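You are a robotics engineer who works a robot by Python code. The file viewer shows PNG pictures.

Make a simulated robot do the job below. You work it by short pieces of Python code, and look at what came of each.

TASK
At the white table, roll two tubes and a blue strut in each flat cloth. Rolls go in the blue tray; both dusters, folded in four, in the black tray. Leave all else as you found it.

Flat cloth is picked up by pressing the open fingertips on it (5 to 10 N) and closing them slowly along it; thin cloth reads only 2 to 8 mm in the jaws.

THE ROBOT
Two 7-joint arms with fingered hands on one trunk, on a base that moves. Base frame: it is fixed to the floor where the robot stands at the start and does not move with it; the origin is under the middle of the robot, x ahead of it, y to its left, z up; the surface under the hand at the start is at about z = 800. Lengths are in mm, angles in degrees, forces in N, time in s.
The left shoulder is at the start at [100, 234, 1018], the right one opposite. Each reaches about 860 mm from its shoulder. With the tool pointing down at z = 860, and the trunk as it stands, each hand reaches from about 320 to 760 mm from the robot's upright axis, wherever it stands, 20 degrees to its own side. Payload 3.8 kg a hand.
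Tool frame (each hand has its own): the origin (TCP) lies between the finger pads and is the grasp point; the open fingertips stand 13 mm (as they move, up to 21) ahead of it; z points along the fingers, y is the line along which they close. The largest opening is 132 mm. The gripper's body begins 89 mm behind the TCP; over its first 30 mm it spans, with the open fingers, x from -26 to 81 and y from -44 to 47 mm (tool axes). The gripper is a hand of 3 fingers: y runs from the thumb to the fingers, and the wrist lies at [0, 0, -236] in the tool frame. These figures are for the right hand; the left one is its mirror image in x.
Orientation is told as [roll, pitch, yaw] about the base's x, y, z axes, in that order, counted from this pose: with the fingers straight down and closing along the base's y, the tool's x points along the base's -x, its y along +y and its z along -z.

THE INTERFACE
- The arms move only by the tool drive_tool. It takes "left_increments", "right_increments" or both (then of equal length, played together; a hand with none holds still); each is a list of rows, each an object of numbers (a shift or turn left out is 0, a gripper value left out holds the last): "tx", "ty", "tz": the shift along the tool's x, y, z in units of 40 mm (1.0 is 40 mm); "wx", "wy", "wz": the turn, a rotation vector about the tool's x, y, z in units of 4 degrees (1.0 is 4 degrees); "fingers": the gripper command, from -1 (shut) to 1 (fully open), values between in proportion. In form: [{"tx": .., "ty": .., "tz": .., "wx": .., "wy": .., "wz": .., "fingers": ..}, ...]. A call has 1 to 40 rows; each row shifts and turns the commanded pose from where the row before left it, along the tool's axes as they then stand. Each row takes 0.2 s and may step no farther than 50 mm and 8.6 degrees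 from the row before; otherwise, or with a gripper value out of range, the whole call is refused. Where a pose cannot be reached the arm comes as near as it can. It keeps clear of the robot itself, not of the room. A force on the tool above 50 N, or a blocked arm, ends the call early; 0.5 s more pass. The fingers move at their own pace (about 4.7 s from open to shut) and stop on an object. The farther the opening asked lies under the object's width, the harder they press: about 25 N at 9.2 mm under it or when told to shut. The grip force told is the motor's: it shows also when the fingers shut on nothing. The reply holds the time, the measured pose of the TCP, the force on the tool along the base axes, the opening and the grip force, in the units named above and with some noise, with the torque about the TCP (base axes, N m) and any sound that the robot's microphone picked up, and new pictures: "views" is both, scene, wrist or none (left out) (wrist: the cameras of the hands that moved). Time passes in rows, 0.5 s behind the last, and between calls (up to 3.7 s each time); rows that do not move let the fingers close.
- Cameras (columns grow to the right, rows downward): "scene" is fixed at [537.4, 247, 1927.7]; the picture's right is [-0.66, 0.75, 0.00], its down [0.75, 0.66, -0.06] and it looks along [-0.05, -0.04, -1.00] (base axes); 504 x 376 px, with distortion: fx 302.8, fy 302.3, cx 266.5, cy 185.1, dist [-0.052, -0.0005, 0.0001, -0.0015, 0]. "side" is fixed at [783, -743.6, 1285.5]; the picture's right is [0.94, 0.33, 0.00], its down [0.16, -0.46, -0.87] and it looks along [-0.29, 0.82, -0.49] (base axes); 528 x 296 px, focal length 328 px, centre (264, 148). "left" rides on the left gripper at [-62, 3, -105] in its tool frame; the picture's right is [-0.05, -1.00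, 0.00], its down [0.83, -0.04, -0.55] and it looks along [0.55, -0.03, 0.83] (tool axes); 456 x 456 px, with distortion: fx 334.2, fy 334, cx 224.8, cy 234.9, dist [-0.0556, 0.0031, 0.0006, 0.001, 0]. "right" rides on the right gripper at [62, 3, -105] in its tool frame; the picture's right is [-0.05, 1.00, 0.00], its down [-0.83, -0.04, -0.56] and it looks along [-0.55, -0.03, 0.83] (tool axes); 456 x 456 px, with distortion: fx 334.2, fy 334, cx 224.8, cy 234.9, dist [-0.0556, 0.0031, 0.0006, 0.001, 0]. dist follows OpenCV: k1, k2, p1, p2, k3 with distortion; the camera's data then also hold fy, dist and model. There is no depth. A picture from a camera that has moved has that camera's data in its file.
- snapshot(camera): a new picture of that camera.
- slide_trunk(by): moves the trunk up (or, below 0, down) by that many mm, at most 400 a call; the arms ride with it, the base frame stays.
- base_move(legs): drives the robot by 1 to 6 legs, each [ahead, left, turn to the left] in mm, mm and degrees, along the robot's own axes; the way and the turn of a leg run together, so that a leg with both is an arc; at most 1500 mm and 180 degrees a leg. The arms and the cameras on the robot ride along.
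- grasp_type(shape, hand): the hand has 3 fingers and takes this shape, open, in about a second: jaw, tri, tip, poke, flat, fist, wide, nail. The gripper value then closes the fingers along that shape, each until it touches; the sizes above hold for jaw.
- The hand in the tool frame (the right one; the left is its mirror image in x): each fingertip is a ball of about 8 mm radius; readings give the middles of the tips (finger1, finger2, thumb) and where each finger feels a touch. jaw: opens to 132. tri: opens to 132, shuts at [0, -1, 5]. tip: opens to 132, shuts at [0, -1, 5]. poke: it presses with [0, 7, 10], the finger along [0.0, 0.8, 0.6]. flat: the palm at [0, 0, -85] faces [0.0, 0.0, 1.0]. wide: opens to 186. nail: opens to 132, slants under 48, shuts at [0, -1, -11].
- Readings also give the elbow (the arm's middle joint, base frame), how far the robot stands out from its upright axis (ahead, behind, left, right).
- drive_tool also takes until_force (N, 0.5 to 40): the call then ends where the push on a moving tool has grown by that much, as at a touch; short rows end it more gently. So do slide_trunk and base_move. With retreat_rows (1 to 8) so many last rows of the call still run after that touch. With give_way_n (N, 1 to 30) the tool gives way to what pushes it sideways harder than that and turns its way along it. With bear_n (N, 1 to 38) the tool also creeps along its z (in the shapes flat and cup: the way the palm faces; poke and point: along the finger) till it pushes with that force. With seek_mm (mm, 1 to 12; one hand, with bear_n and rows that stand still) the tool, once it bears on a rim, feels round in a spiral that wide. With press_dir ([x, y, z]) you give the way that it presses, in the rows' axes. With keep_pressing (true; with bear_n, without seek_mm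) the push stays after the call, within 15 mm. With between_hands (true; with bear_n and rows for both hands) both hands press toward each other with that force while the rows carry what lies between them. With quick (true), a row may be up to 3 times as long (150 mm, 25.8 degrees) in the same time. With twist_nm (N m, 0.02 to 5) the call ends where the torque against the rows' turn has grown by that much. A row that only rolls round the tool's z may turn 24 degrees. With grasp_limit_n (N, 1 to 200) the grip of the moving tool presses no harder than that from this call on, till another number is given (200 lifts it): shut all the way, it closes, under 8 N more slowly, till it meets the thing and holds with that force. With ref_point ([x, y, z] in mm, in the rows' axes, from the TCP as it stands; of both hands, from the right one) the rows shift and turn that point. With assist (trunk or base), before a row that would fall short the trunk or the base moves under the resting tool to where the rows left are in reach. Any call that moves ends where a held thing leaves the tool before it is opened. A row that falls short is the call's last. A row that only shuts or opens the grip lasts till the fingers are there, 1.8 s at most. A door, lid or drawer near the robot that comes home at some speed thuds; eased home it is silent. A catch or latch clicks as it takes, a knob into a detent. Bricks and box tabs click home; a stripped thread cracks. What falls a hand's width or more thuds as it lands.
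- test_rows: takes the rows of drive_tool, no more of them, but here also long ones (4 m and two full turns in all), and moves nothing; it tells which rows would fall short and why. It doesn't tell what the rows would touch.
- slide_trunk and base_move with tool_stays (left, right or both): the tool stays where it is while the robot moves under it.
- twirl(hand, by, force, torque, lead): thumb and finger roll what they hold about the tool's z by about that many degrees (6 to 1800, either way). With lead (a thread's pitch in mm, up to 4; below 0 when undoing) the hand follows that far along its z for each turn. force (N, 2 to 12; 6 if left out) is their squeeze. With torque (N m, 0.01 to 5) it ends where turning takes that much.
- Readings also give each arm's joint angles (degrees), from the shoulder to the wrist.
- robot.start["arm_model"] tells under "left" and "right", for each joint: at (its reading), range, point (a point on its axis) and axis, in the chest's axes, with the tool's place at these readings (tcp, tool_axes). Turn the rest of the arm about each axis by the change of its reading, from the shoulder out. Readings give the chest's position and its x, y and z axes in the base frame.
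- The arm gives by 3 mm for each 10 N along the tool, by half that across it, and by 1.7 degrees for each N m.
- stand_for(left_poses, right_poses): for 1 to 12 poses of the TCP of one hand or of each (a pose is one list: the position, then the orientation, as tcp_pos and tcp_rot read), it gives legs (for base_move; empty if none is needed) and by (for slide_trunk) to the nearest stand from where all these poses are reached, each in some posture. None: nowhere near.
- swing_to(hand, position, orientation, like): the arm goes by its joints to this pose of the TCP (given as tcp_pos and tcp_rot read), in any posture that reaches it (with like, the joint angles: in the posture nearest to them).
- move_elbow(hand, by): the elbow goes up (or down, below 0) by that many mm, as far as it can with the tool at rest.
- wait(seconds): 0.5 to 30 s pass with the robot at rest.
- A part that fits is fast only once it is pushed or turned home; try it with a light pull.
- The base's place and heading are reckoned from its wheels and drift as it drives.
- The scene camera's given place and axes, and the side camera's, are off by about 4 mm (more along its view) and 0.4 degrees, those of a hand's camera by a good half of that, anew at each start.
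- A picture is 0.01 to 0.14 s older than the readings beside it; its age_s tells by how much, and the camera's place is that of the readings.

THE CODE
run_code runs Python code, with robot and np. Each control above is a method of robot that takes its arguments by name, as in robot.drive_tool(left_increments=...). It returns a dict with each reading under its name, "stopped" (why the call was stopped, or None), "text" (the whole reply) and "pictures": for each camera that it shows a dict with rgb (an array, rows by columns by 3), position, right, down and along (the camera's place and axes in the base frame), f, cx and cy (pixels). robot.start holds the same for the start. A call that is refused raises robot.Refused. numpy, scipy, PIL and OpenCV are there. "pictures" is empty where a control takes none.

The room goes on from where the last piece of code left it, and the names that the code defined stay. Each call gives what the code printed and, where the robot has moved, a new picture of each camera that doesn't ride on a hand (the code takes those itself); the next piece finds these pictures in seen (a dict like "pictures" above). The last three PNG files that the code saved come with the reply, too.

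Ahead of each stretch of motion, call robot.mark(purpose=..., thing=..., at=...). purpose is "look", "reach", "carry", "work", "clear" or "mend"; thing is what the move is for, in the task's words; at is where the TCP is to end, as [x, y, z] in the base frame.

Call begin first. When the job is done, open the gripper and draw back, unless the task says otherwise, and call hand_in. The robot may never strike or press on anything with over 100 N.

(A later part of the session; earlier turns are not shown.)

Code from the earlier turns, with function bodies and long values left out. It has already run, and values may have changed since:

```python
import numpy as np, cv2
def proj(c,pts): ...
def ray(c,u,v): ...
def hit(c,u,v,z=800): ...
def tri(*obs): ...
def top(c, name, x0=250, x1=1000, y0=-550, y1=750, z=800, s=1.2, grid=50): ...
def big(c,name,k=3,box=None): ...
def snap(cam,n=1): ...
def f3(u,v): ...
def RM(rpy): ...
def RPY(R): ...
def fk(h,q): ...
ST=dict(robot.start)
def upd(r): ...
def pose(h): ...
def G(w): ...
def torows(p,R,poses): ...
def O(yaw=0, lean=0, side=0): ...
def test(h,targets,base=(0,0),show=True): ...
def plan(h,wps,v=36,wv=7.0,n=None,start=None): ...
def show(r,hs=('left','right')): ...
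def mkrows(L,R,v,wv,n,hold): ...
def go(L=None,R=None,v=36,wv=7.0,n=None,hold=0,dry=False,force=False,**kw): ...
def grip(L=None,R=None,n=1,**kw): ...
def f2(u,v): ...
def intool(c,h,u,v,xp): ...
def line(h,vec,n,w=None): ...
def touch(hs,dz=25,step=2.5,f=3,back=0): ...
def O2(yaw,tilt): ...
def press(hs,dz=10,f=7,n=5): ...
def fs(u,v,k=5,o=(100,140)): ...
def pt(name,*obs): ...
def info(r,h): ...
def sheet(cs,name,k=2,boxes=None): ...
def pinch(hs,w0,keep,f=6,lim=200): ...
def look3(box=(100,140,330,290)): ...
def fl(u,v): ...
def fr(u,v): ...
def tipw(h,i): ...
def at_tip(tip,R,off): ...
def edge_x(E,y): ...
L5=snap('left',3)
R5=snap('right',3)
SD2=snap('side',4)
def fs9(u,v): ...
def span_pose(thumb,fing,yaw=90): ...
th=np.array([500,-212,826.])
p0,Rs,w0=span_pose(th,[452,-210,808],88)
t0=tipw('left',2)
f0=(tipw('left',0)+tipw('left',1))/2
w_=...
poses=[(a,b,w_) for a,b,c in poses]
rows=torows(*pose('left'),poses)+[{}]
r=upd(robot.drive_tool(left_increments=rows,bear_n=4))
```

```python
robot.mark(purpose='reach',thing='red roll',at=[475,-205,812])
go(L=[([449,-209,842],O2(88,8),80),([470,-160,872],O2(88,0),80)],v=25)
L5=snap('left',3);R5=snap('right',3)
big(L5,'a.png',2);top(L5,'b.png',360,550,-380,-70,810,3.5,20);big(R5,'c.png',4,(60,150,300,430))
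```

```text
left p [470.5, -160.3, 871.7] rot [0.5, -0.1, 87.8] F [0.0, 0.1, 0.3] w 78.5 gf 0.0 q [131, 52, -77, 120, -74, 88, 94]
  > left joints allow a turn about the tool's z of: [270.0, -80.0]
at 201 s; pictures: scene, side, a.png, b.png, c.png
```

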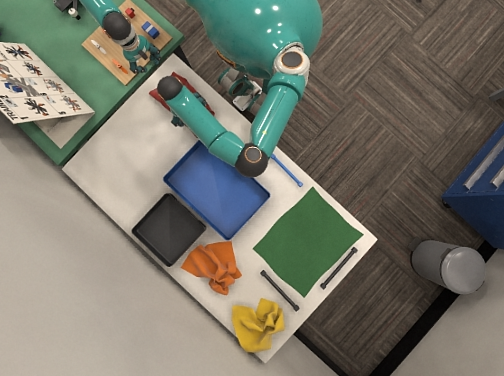

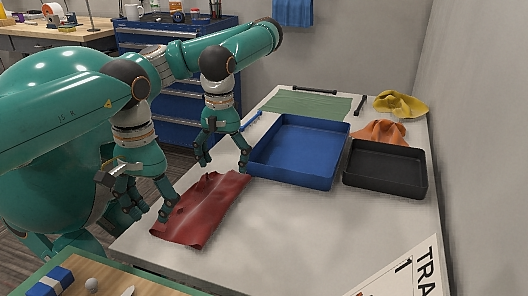

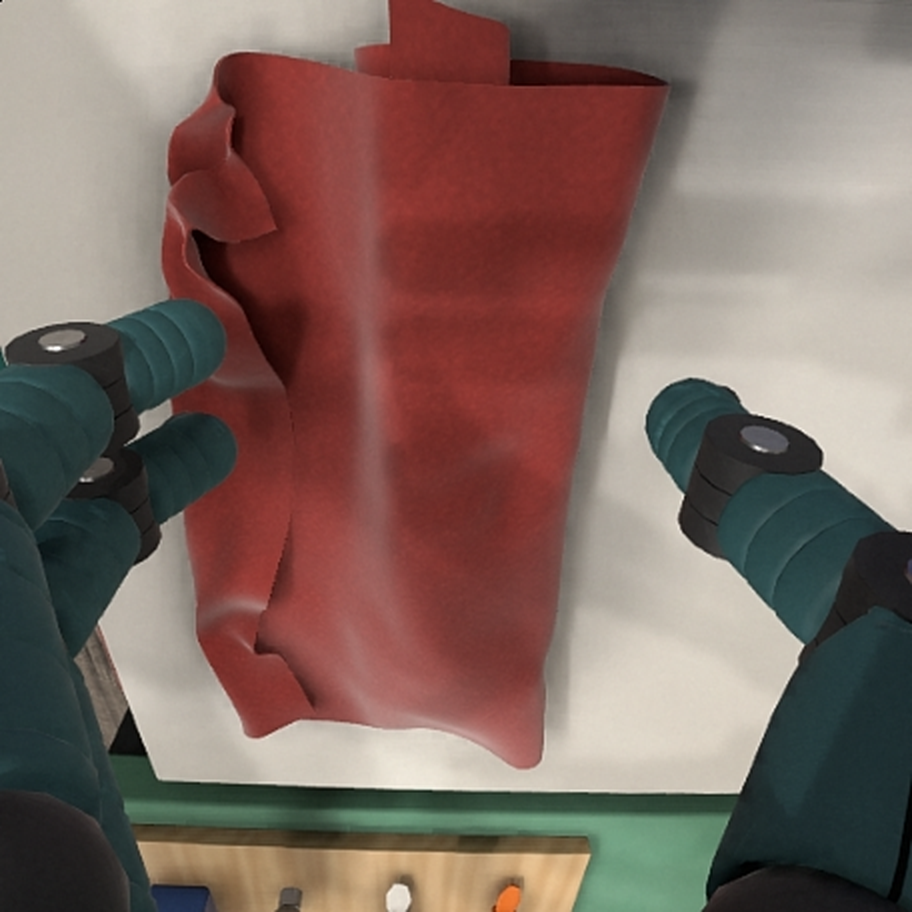

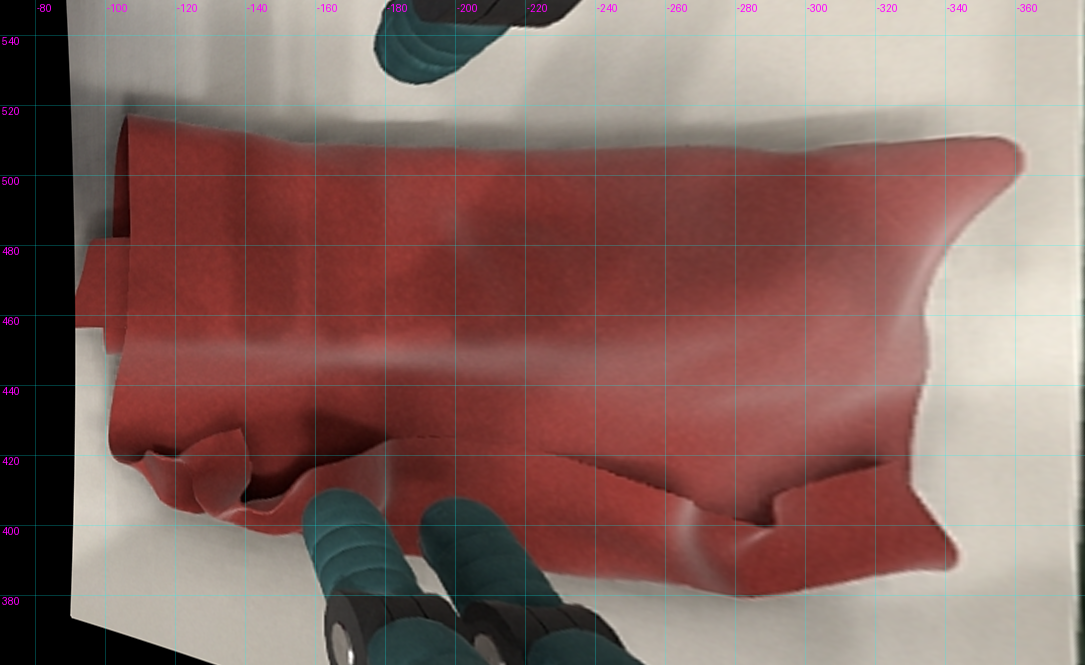

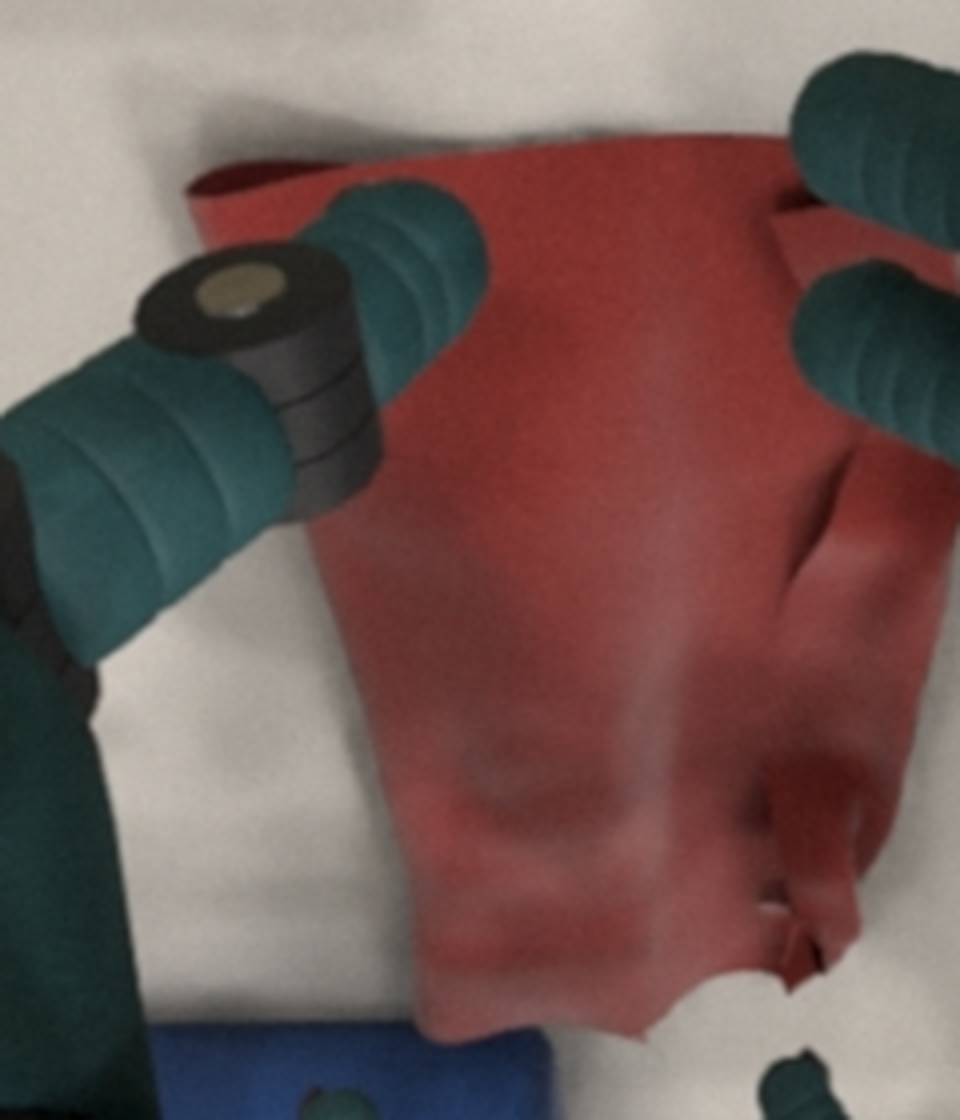

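```python
go(L=[([478,-210,858],O2(89,0),66),([478.5,-222,836],O2(89,0),66),([478.5,-222,822],O2(89,0),66)],v=20)
r=upd(robot.drive_tool(left_increments=line('left',[0,0,-9],4),until_force=3)); show(r,['left'])
r=upd(robot.drive_tool(left_increments=[{'fingers':-1}]+[{}]*4,grasp_limit_n=16)); show(r,['left']); info(r,'left')
B=look3()
```

```text
left p [477.9, -221.9, 821.9] rot [0.1, 0.0, 88.7] F [-0.1, -0.1, 0.1] w 65.7 gf 0.0 q [129, 40, -82, 112, -80, 83, 97]
  > left joints allow a turn about the tool's z of: [270.0, -100.0]
left p [478.4, -221.9, 813.0] rot [0.1, 0.0, 88.7] F [-0.4, 0.1, 0.0] w 65.7 gf 0.2 q [128, 40, -82, 112, -81, 83, 98]
  > left joints allow a turn about the tool's z of: [270.0, -100.0]
left p [478.6, -222.9, 818.1] rot [-0.3, 0.2, 88.7] F [0.1, -0.5, 10.5] w 34.9 gf 5.1 q [128, 40, -82, 112, -81, 83, 98]
  > left joints allow a turn about the tool's z of: [270.0, -100.0]
   tips [[-12.2, 12.9, 4.7], [11.9, 12.2, 4.5], [-0.4, -39.0, 3.2]] touch [None, None, [-0.1, -33.6, 9.7]] t 207.6
at 209 s; pictures: scene, side, a.png, c.png
```

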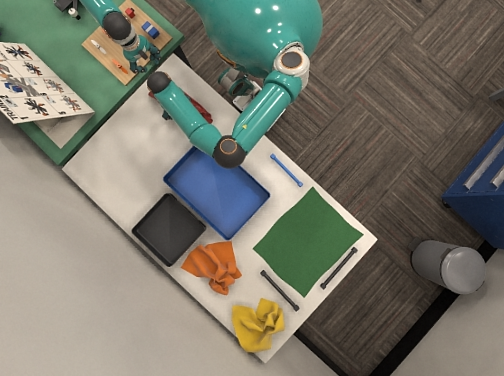

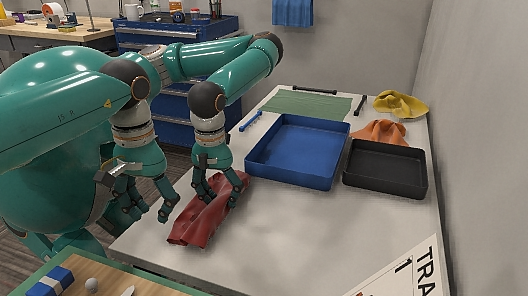

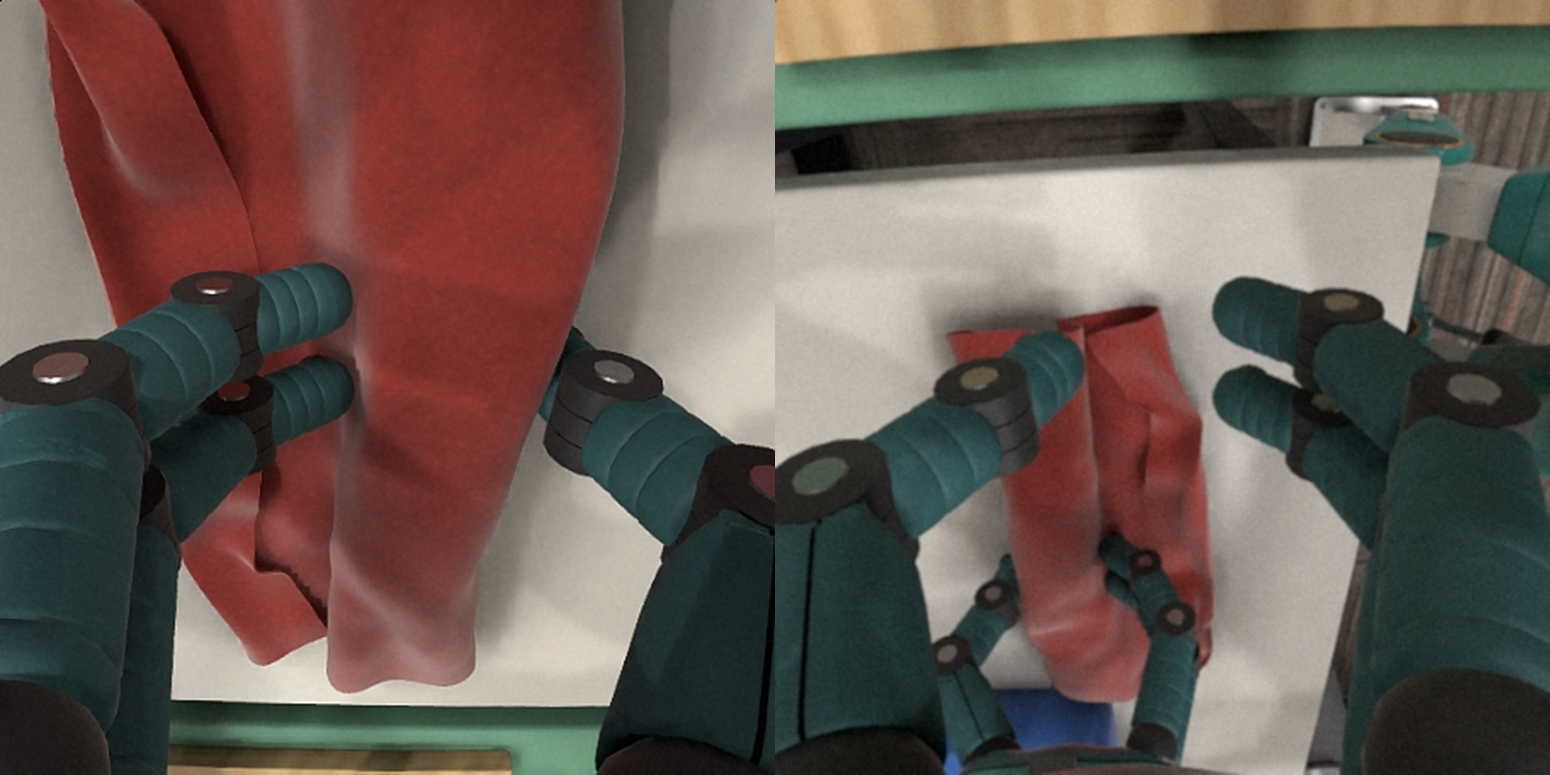

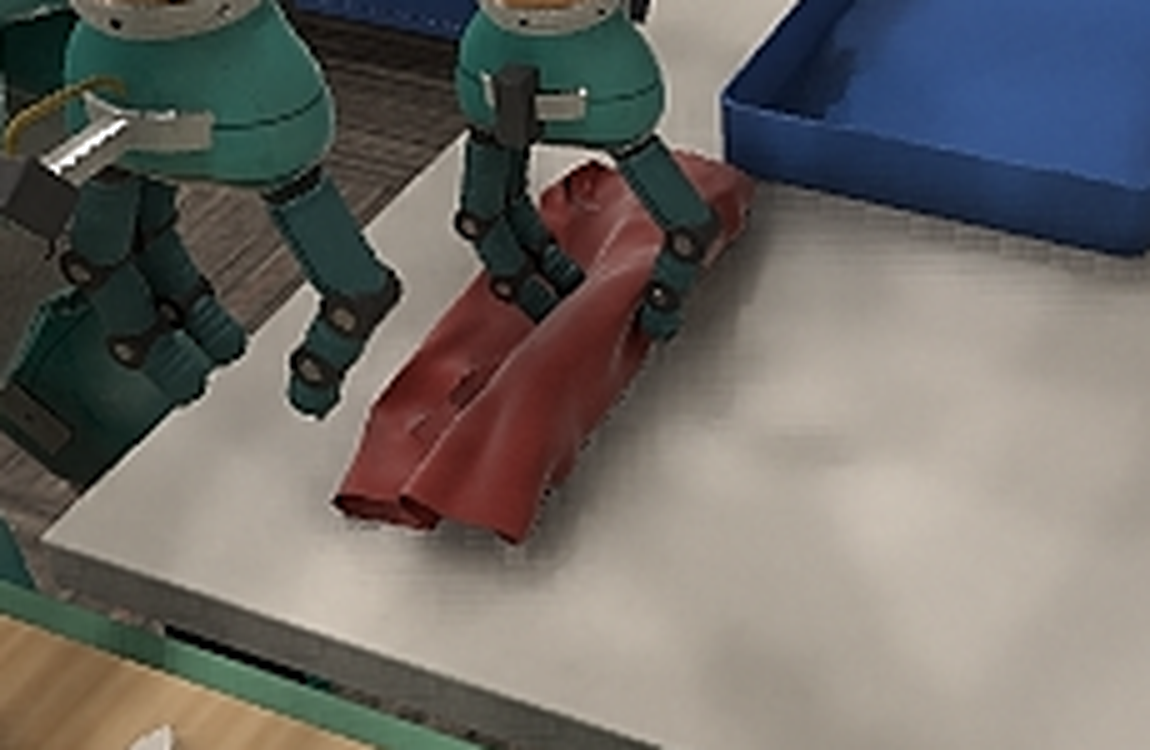

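```python
import inspect
print(ST.keys())
r=robot.wait(seconds=0.5); upd(r); print(r['text'])
cs=look3((100,60,420,296))
```

```text
dict_keys(['stopped', 'text', 'time_s', 'left_tcp_pos', 'left_tcp_rot', 'left_wrist_force', 'left_wrist_torque', 'left_width', 'left_gripper_force', 'left_shape', 'left_fingertips', 'left_joint angles', 'left_elbow', 'right_tcp_pos', 'right_tcp_rot', 'right_wrist_force', 'right_wrist_torque', 'right_width', 'right_gripper_force', 'right_shape', 'right_fingertips', 'right_joint angles', 'right_elbow', 'trunk travel left (down, up)', 'robot x, y, heading', 'stands out', 'chest position', 'chest axes', 'pictures', 'arm_model', "left joints allow a turn about the tool's z of", "right joints allow a turn about the tool's z of", 'left_touch', 'stopped in row 10 (left hand)', 'left_mean force', 'right_mean force', 'stopped in row 8 (left hand)', 'a touch in row 5; it went on from row 10', 'right_touch', 'a touch in row 6; it went on from row 8', 'stopped in row 8 (right hand)', 'stopped in row 4 (right hand)', 'stopped in row 3 (right hand)', 'a touch in row 8; it went on from row 10', 'a touch in row 8; it went on from row 9', 'stopped in row 6 (right hand)'])
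time_s: 213.9
left_tcp_pos: [478.8, -222.8, 818.0]
left_tcp_rot: [-0.5, 0.1, 88.7]
left_wrist_force: [-0.1, -0.1, 9.8]
left_mean force: [-0.24, -0.12, 9.84]
left_wrist_torque: [0.0, -0.24, 0.0]
left_width: 34.4
left_gripper_force: 4.9
left_shape: jaw
left_fingertips: [[-12.2, 12.9, 4.7], [11.7, 12.2, 6.5], [-0.4, -39.0, 3.2]]
left_touch: [-, -, [0.2, -32.8, 9.2]]
left_joint angles: [128.5, 40.0, -81.9, 111.9, -81.4, 82.9, 97.7]
left_elbow: [494.9, 75.1, 1085.9]
right_tcp_pos: [439.1, -384.5, 900.3]
right_tcp_rot: [0.2, -0.1, 89.6]
right_wrist_force: [0.0, -0.2, -0.2]
right_mean force: [0.04, -0.14, -0.29]
right_wrist_torque: [0.03, 0.0, -0.01]
right_width: 29.8
right_gripper_force: 0.1
right_shape: jaw
right_fingertips: [[11.0, 23.0, 4.8], [-12.9, 23.3, 4.6], [-0.4, -24.5, 4.1]]
right_joint angles: [124.3, 84.5, -66.9, 136.3, 113.5, -92.3, -97.7]
right_elbow: [372.1, -675.1, 1112.9]
trunk travel left (down, up): [-317.0, 165.0]
robot x, y, heading: [78.6, -196.0, 0.5]
stands out: [480.0, 290.0, 330.0, 540.0]
chest position: [131.8, -195.9, 1017.9]
chest axes: [[0.8535, 0.0028, -0.5211], [-0.0033, 1.0, 0.0], [0.5211, 0.0017, 0.8535]]
at 216 s; pictures: scene, side, a.png, c.png
```

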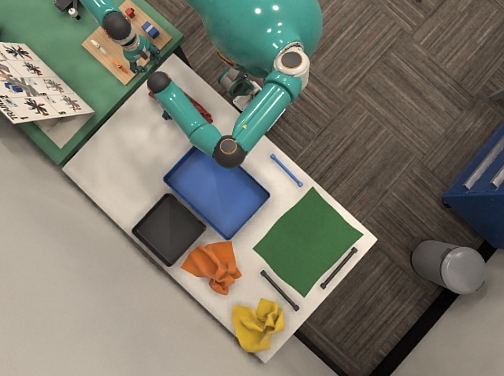

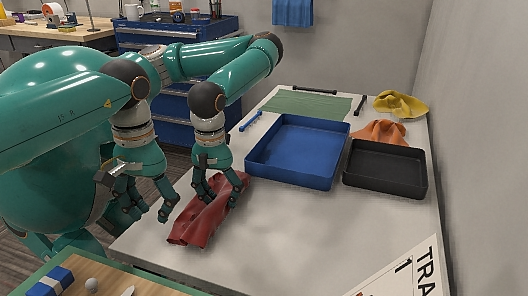

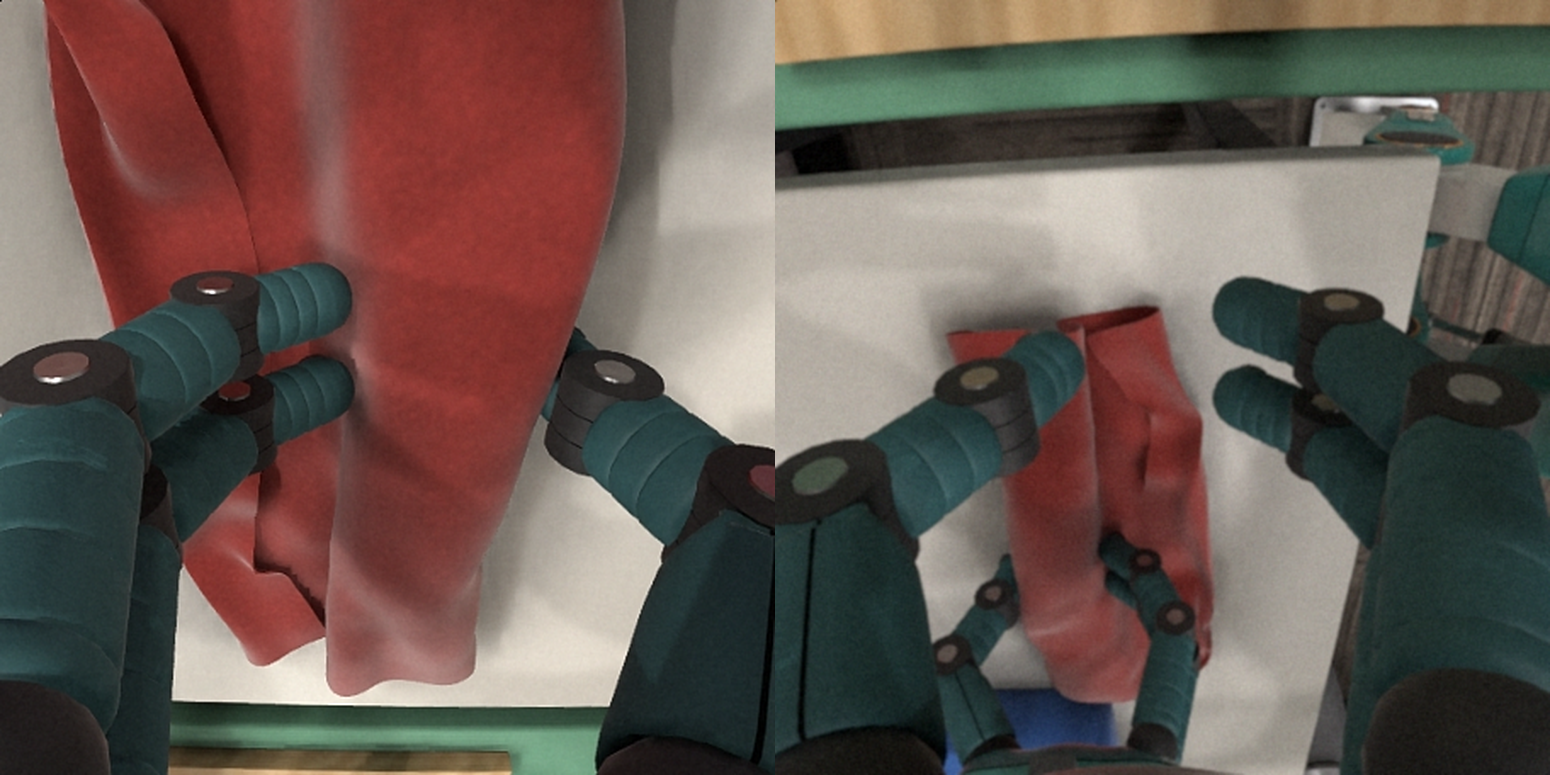

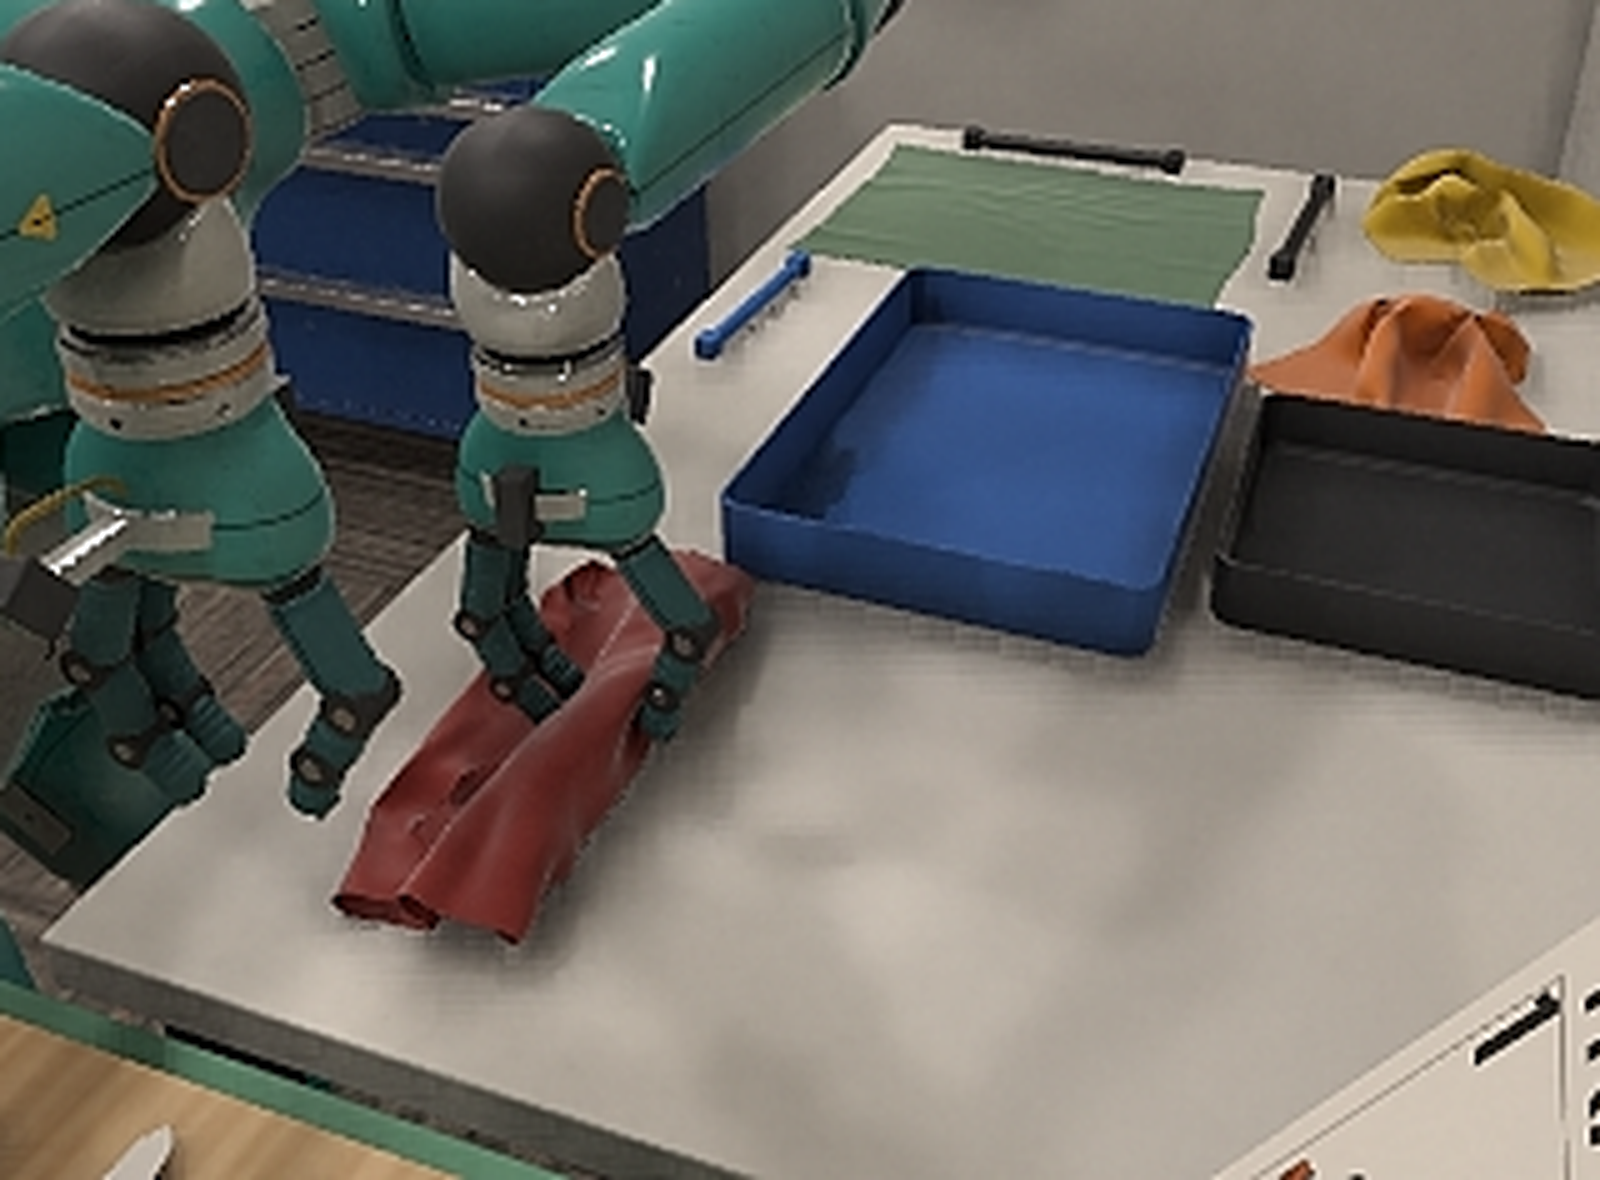

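```python
robot.mark(purpose="carry",thing="red roll",at=[655,85,822])
rows=line('left',[0,0,3],2)+[{}]*2
for q in rows: q=q
rows=[dict(q,fingers=-1) for q in rows]
r=upd(robot.drive_tool(left_increments=rows,grasp_limit_n=20)); show(r,['left']); info(r,'left')
cs=look3((120,130,300,270))
```

```text
left p [478.2, -222.5, 818.5] rot [-0.3, 0.1, 88.7] F [0.1, -0.4, 4.6] w 34.4 gf 5.4 q [128, 40, -82, 112, -81, 83, 98]
  > left joints allow a turn about the tool's z of: [270.0, -100.0]
   tips [[-12.2, 12.9, 4.7], [11.7, 12.2, 6.5], [-0.4, -39.0, 3.2]] touch [None, None, [0.0, -32.8, 8.9]] t 217.0
at 219 s; pictures: scene, side, a.png, c.png
```

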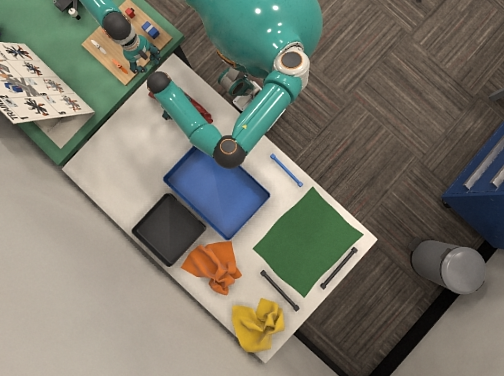

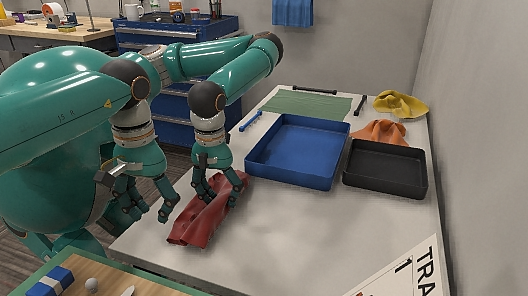

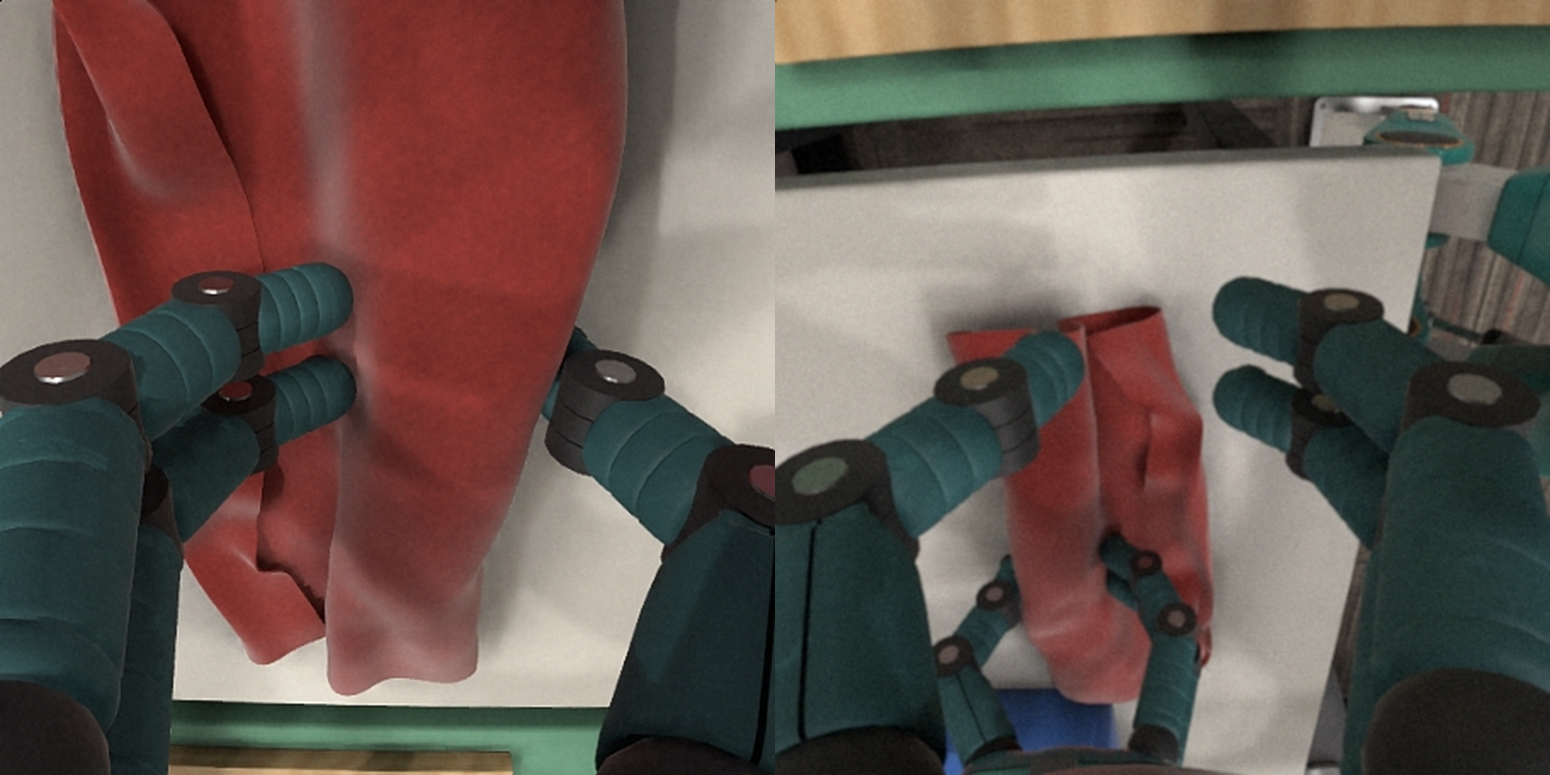

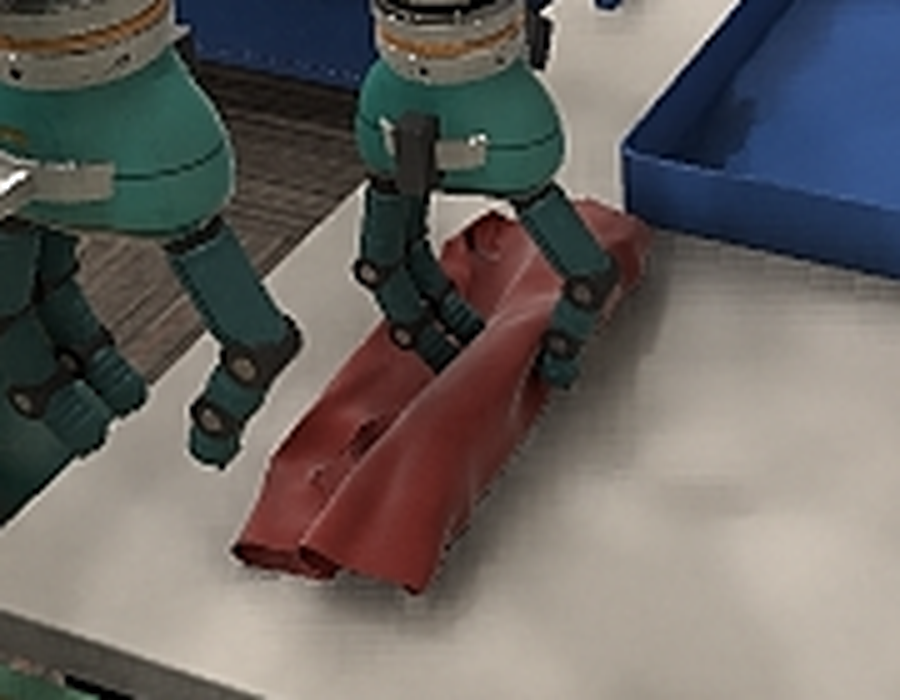

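```python
robot.mark(purpose="mend",thing="red roll: deeper grip",at=[491,-223,813])
p,R=pose('left')
go(L=[(np.array([491.5,-222.5,818.5]),O(89,-4),50)],n=6,hold=1)
info(ST,'left')
r=touch(['left'],dz=12,step=1.5,f=8); info(r,'left')
cs=look3((120,130,300,270))
```

```text
left p [491.5, -221.5, 816.1] rot [4.2, -0.2, 89.2] F [-0.3, 0.2, 0.1] w 50.2 gf 0.0 q [127, 40, -81, 106, -78, 84, 92]
  > left joints allow a turn about the tool's z of: [260.0, -80.0]
   tips [[-12.2, 33.2, 4.6], [11.8, 32.7, 5.3], [-0.4, -33.4, 4.2]] touch [None, None, [0.0, -32.8, 8.9]] t 220.8
STOPPED stopped in row 7 (left hand): the force on the tool changed by as much as was asked; the commanded pose now lies on the row's line, as far along as the tool got
left p [491.9, -221.7, 812.7] rot [3.6, -0.2, 89.3] F [-0.1, 0.4, 1.1] w 50.4 gf 0.1 q [127, 40, -82, 106, -78, 84, 93]
  > left joints allow a turn about the tool's z of: [260.0, -80.0]
  > stopped in row 7 (left hand): the force on the tool changed by as much as was asked; the commanded pose now lies on the row's line, as far along as the tool got
   tips [[-12.2, 33.2, 4.6], [11.8, 32.7, 5.3], [-0.4, -33.4, 4.2]] touch [None, None, [1.2, -38.4, 13.8]] t 222.7
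at 223 s; pictures: scene, side, a.png, c.png
```

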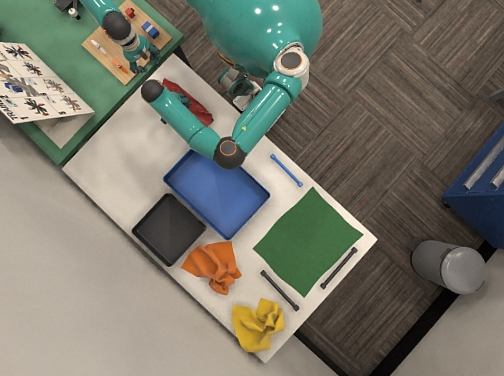

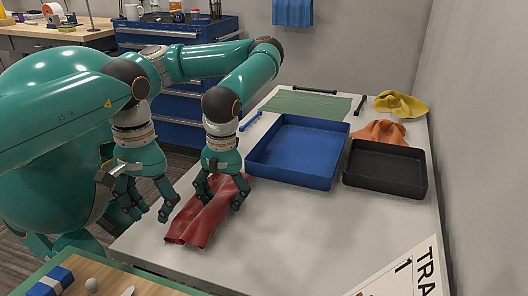

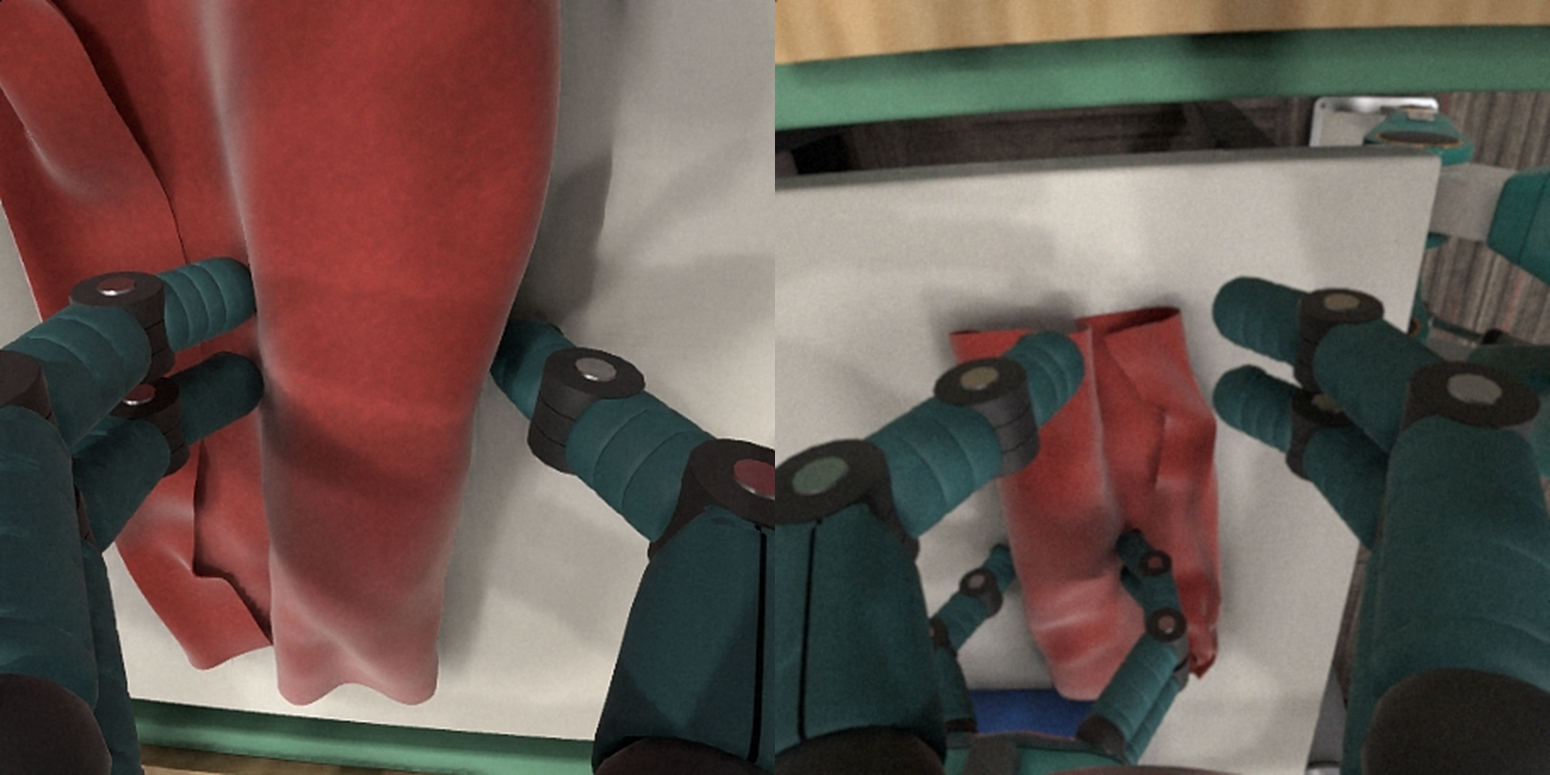

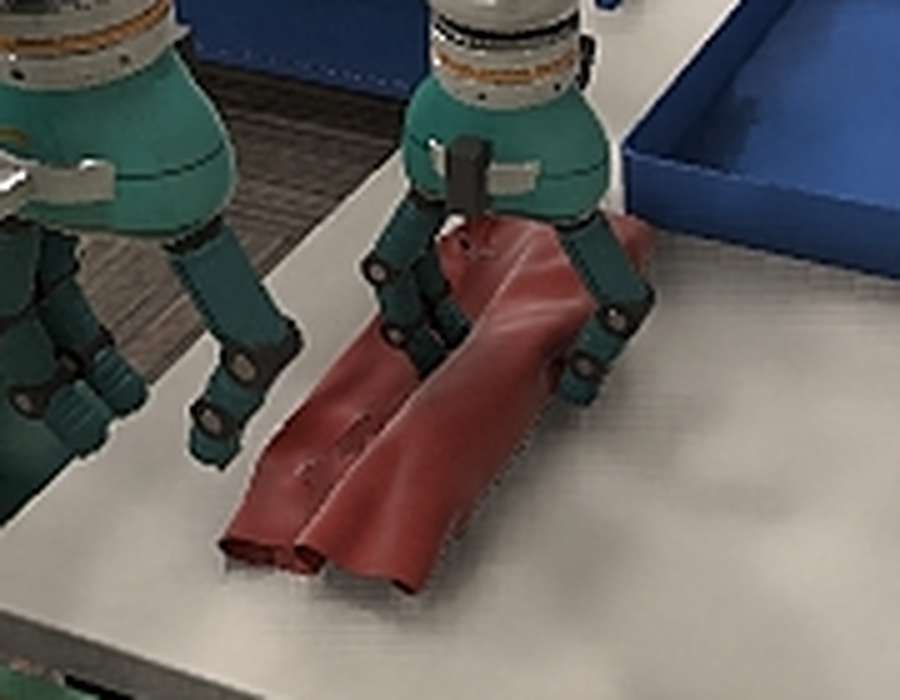

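```python
r=upd(robot.drive_tool(left_increments=[{'fingers':-1}]+[{}]*3,grasp_limit_n=18)); show(r,['left']); info(r,'left')
r=upd(robot.wait(seconds=0.5)); show(r,['left']); info(r,'left')
cs=look3((120,130,300,270))
```

```text
left p [491.3, -223.1, 815.8] rot [4.3, 0.2, 89.3] F [-0.6, -1.2, 9.0] w 36.1 gf 7.6 q [127, 40, -81, 106, -78, 84, 92]
  > left joints allow a turn about the tool's z of: [260.0, -80.0]
   tips [[-12.6, 26.1, 4.5], [11.1, 24.0, 5.5], [0.0, -29.8, 4.2]] touch [None, None, [0.0, -21.1, 5.4]] t 225.2
left p [491.2, -223.0, 815.8] rot [4.3, 0.2, 89.3] F [-1.8, -0.9, 9.3] w 36.1 gf 11.0 q [127, 40, -81, 106, -78, 84, 92]
   tips [[-12.7, 24.8, 5.3], [13.0, 23.3, 5.0], [-0.6, -28.5, 4.0]] touch [[-13.1, 19.4, 7.8], [10.7, 17.4, 7.5], [0.2, -20.6, 5.5]] t 225.7
at 227 s; pictures: scene, side, a.png, c.png
```

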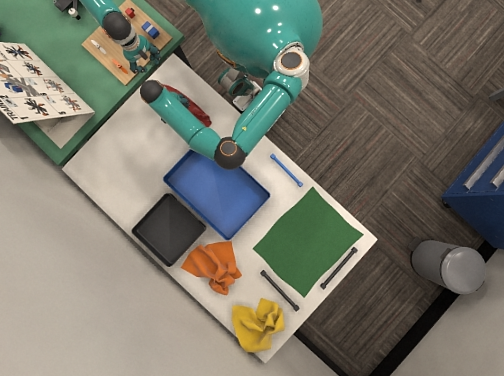

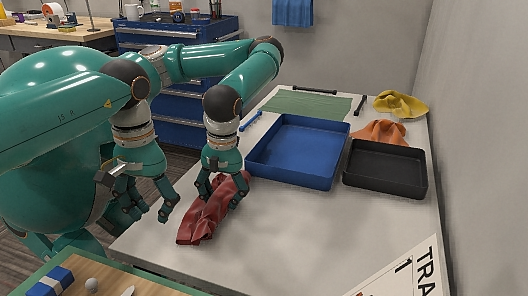

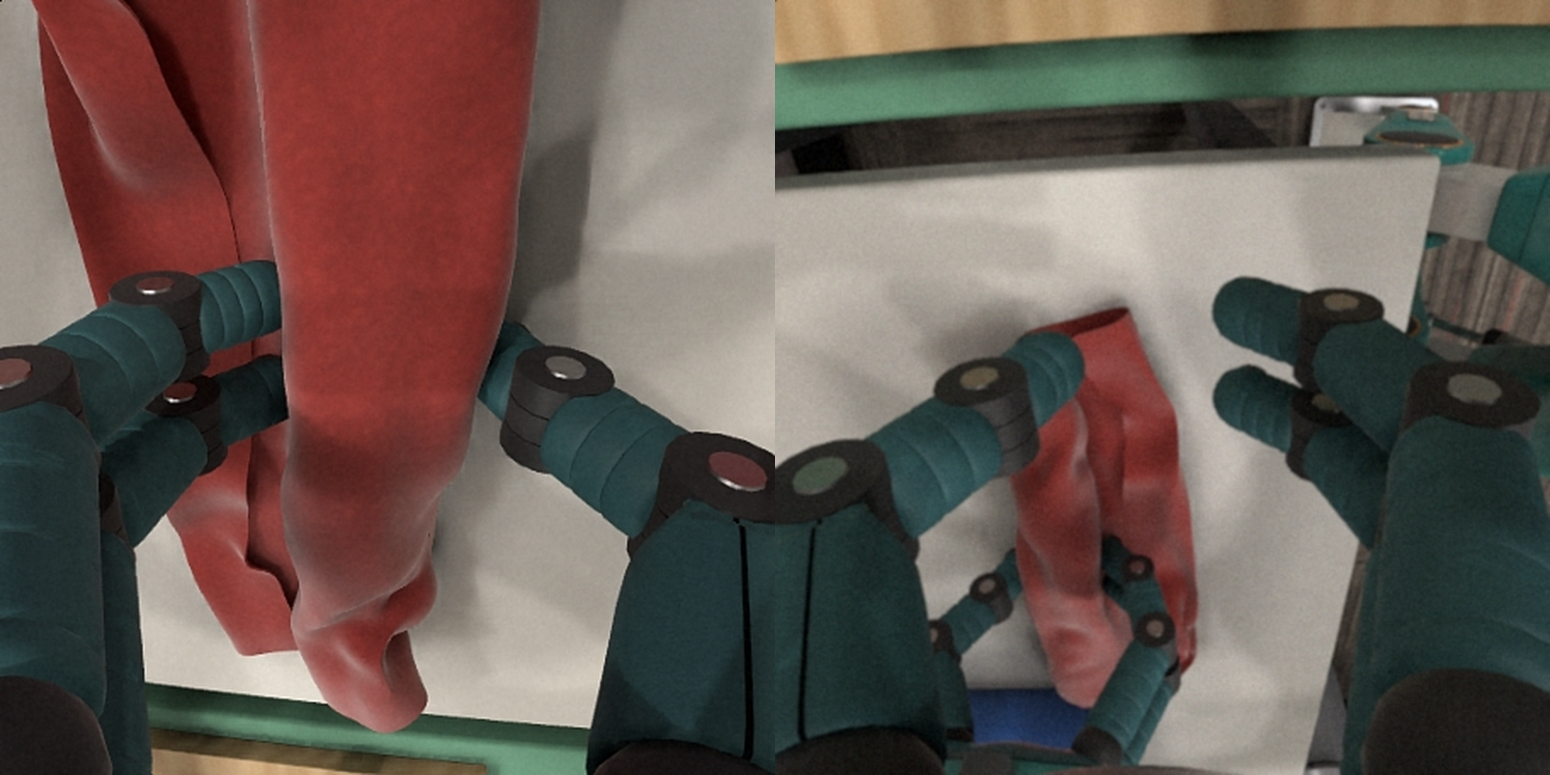

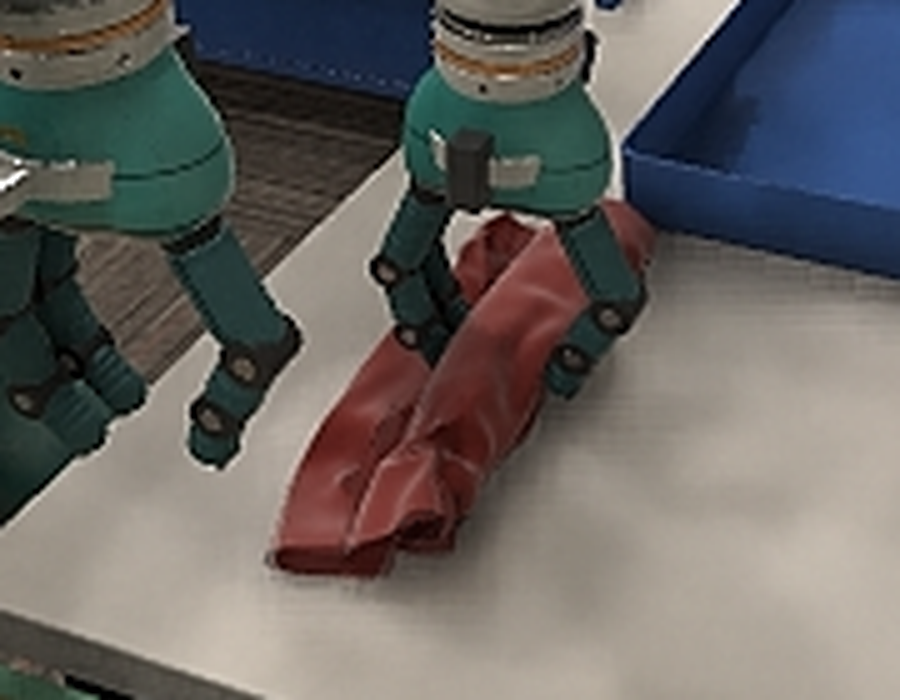

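```python
robot.mark(purpose="carry",thing="red roll",at=[655,90,822])
p,R=pose('left')
a=torows(p,R,[(p+np.array([0,0,z]),R,None) for z in (3,7,13,21,31,43,57,73,90,105,115)])
r=upd(robot.drive_tool(left_increments=a+[{}])); show(r,['left']); info(r,'left')
cs=look3((120,80,320,270))
```

```text
left p [491.8, -221.8, 927.4] rot [4.2, -0.1, 89.3] F [-0.1, -0.1, -1.3] w 4.4 gf 17.8 q [136, 42, -74, 101, -67, 94, 90]
  > left joints allow a turn about the tool's z of: [260.0, -100.0]
   tips [[-12.5, 6.6, 3.3], [11.7, 4.5, 4.1], [0.2, -8.1, 1.3]] touch None t 230.5
at 231 s; pictures: scene, side, a.png, c.png
```

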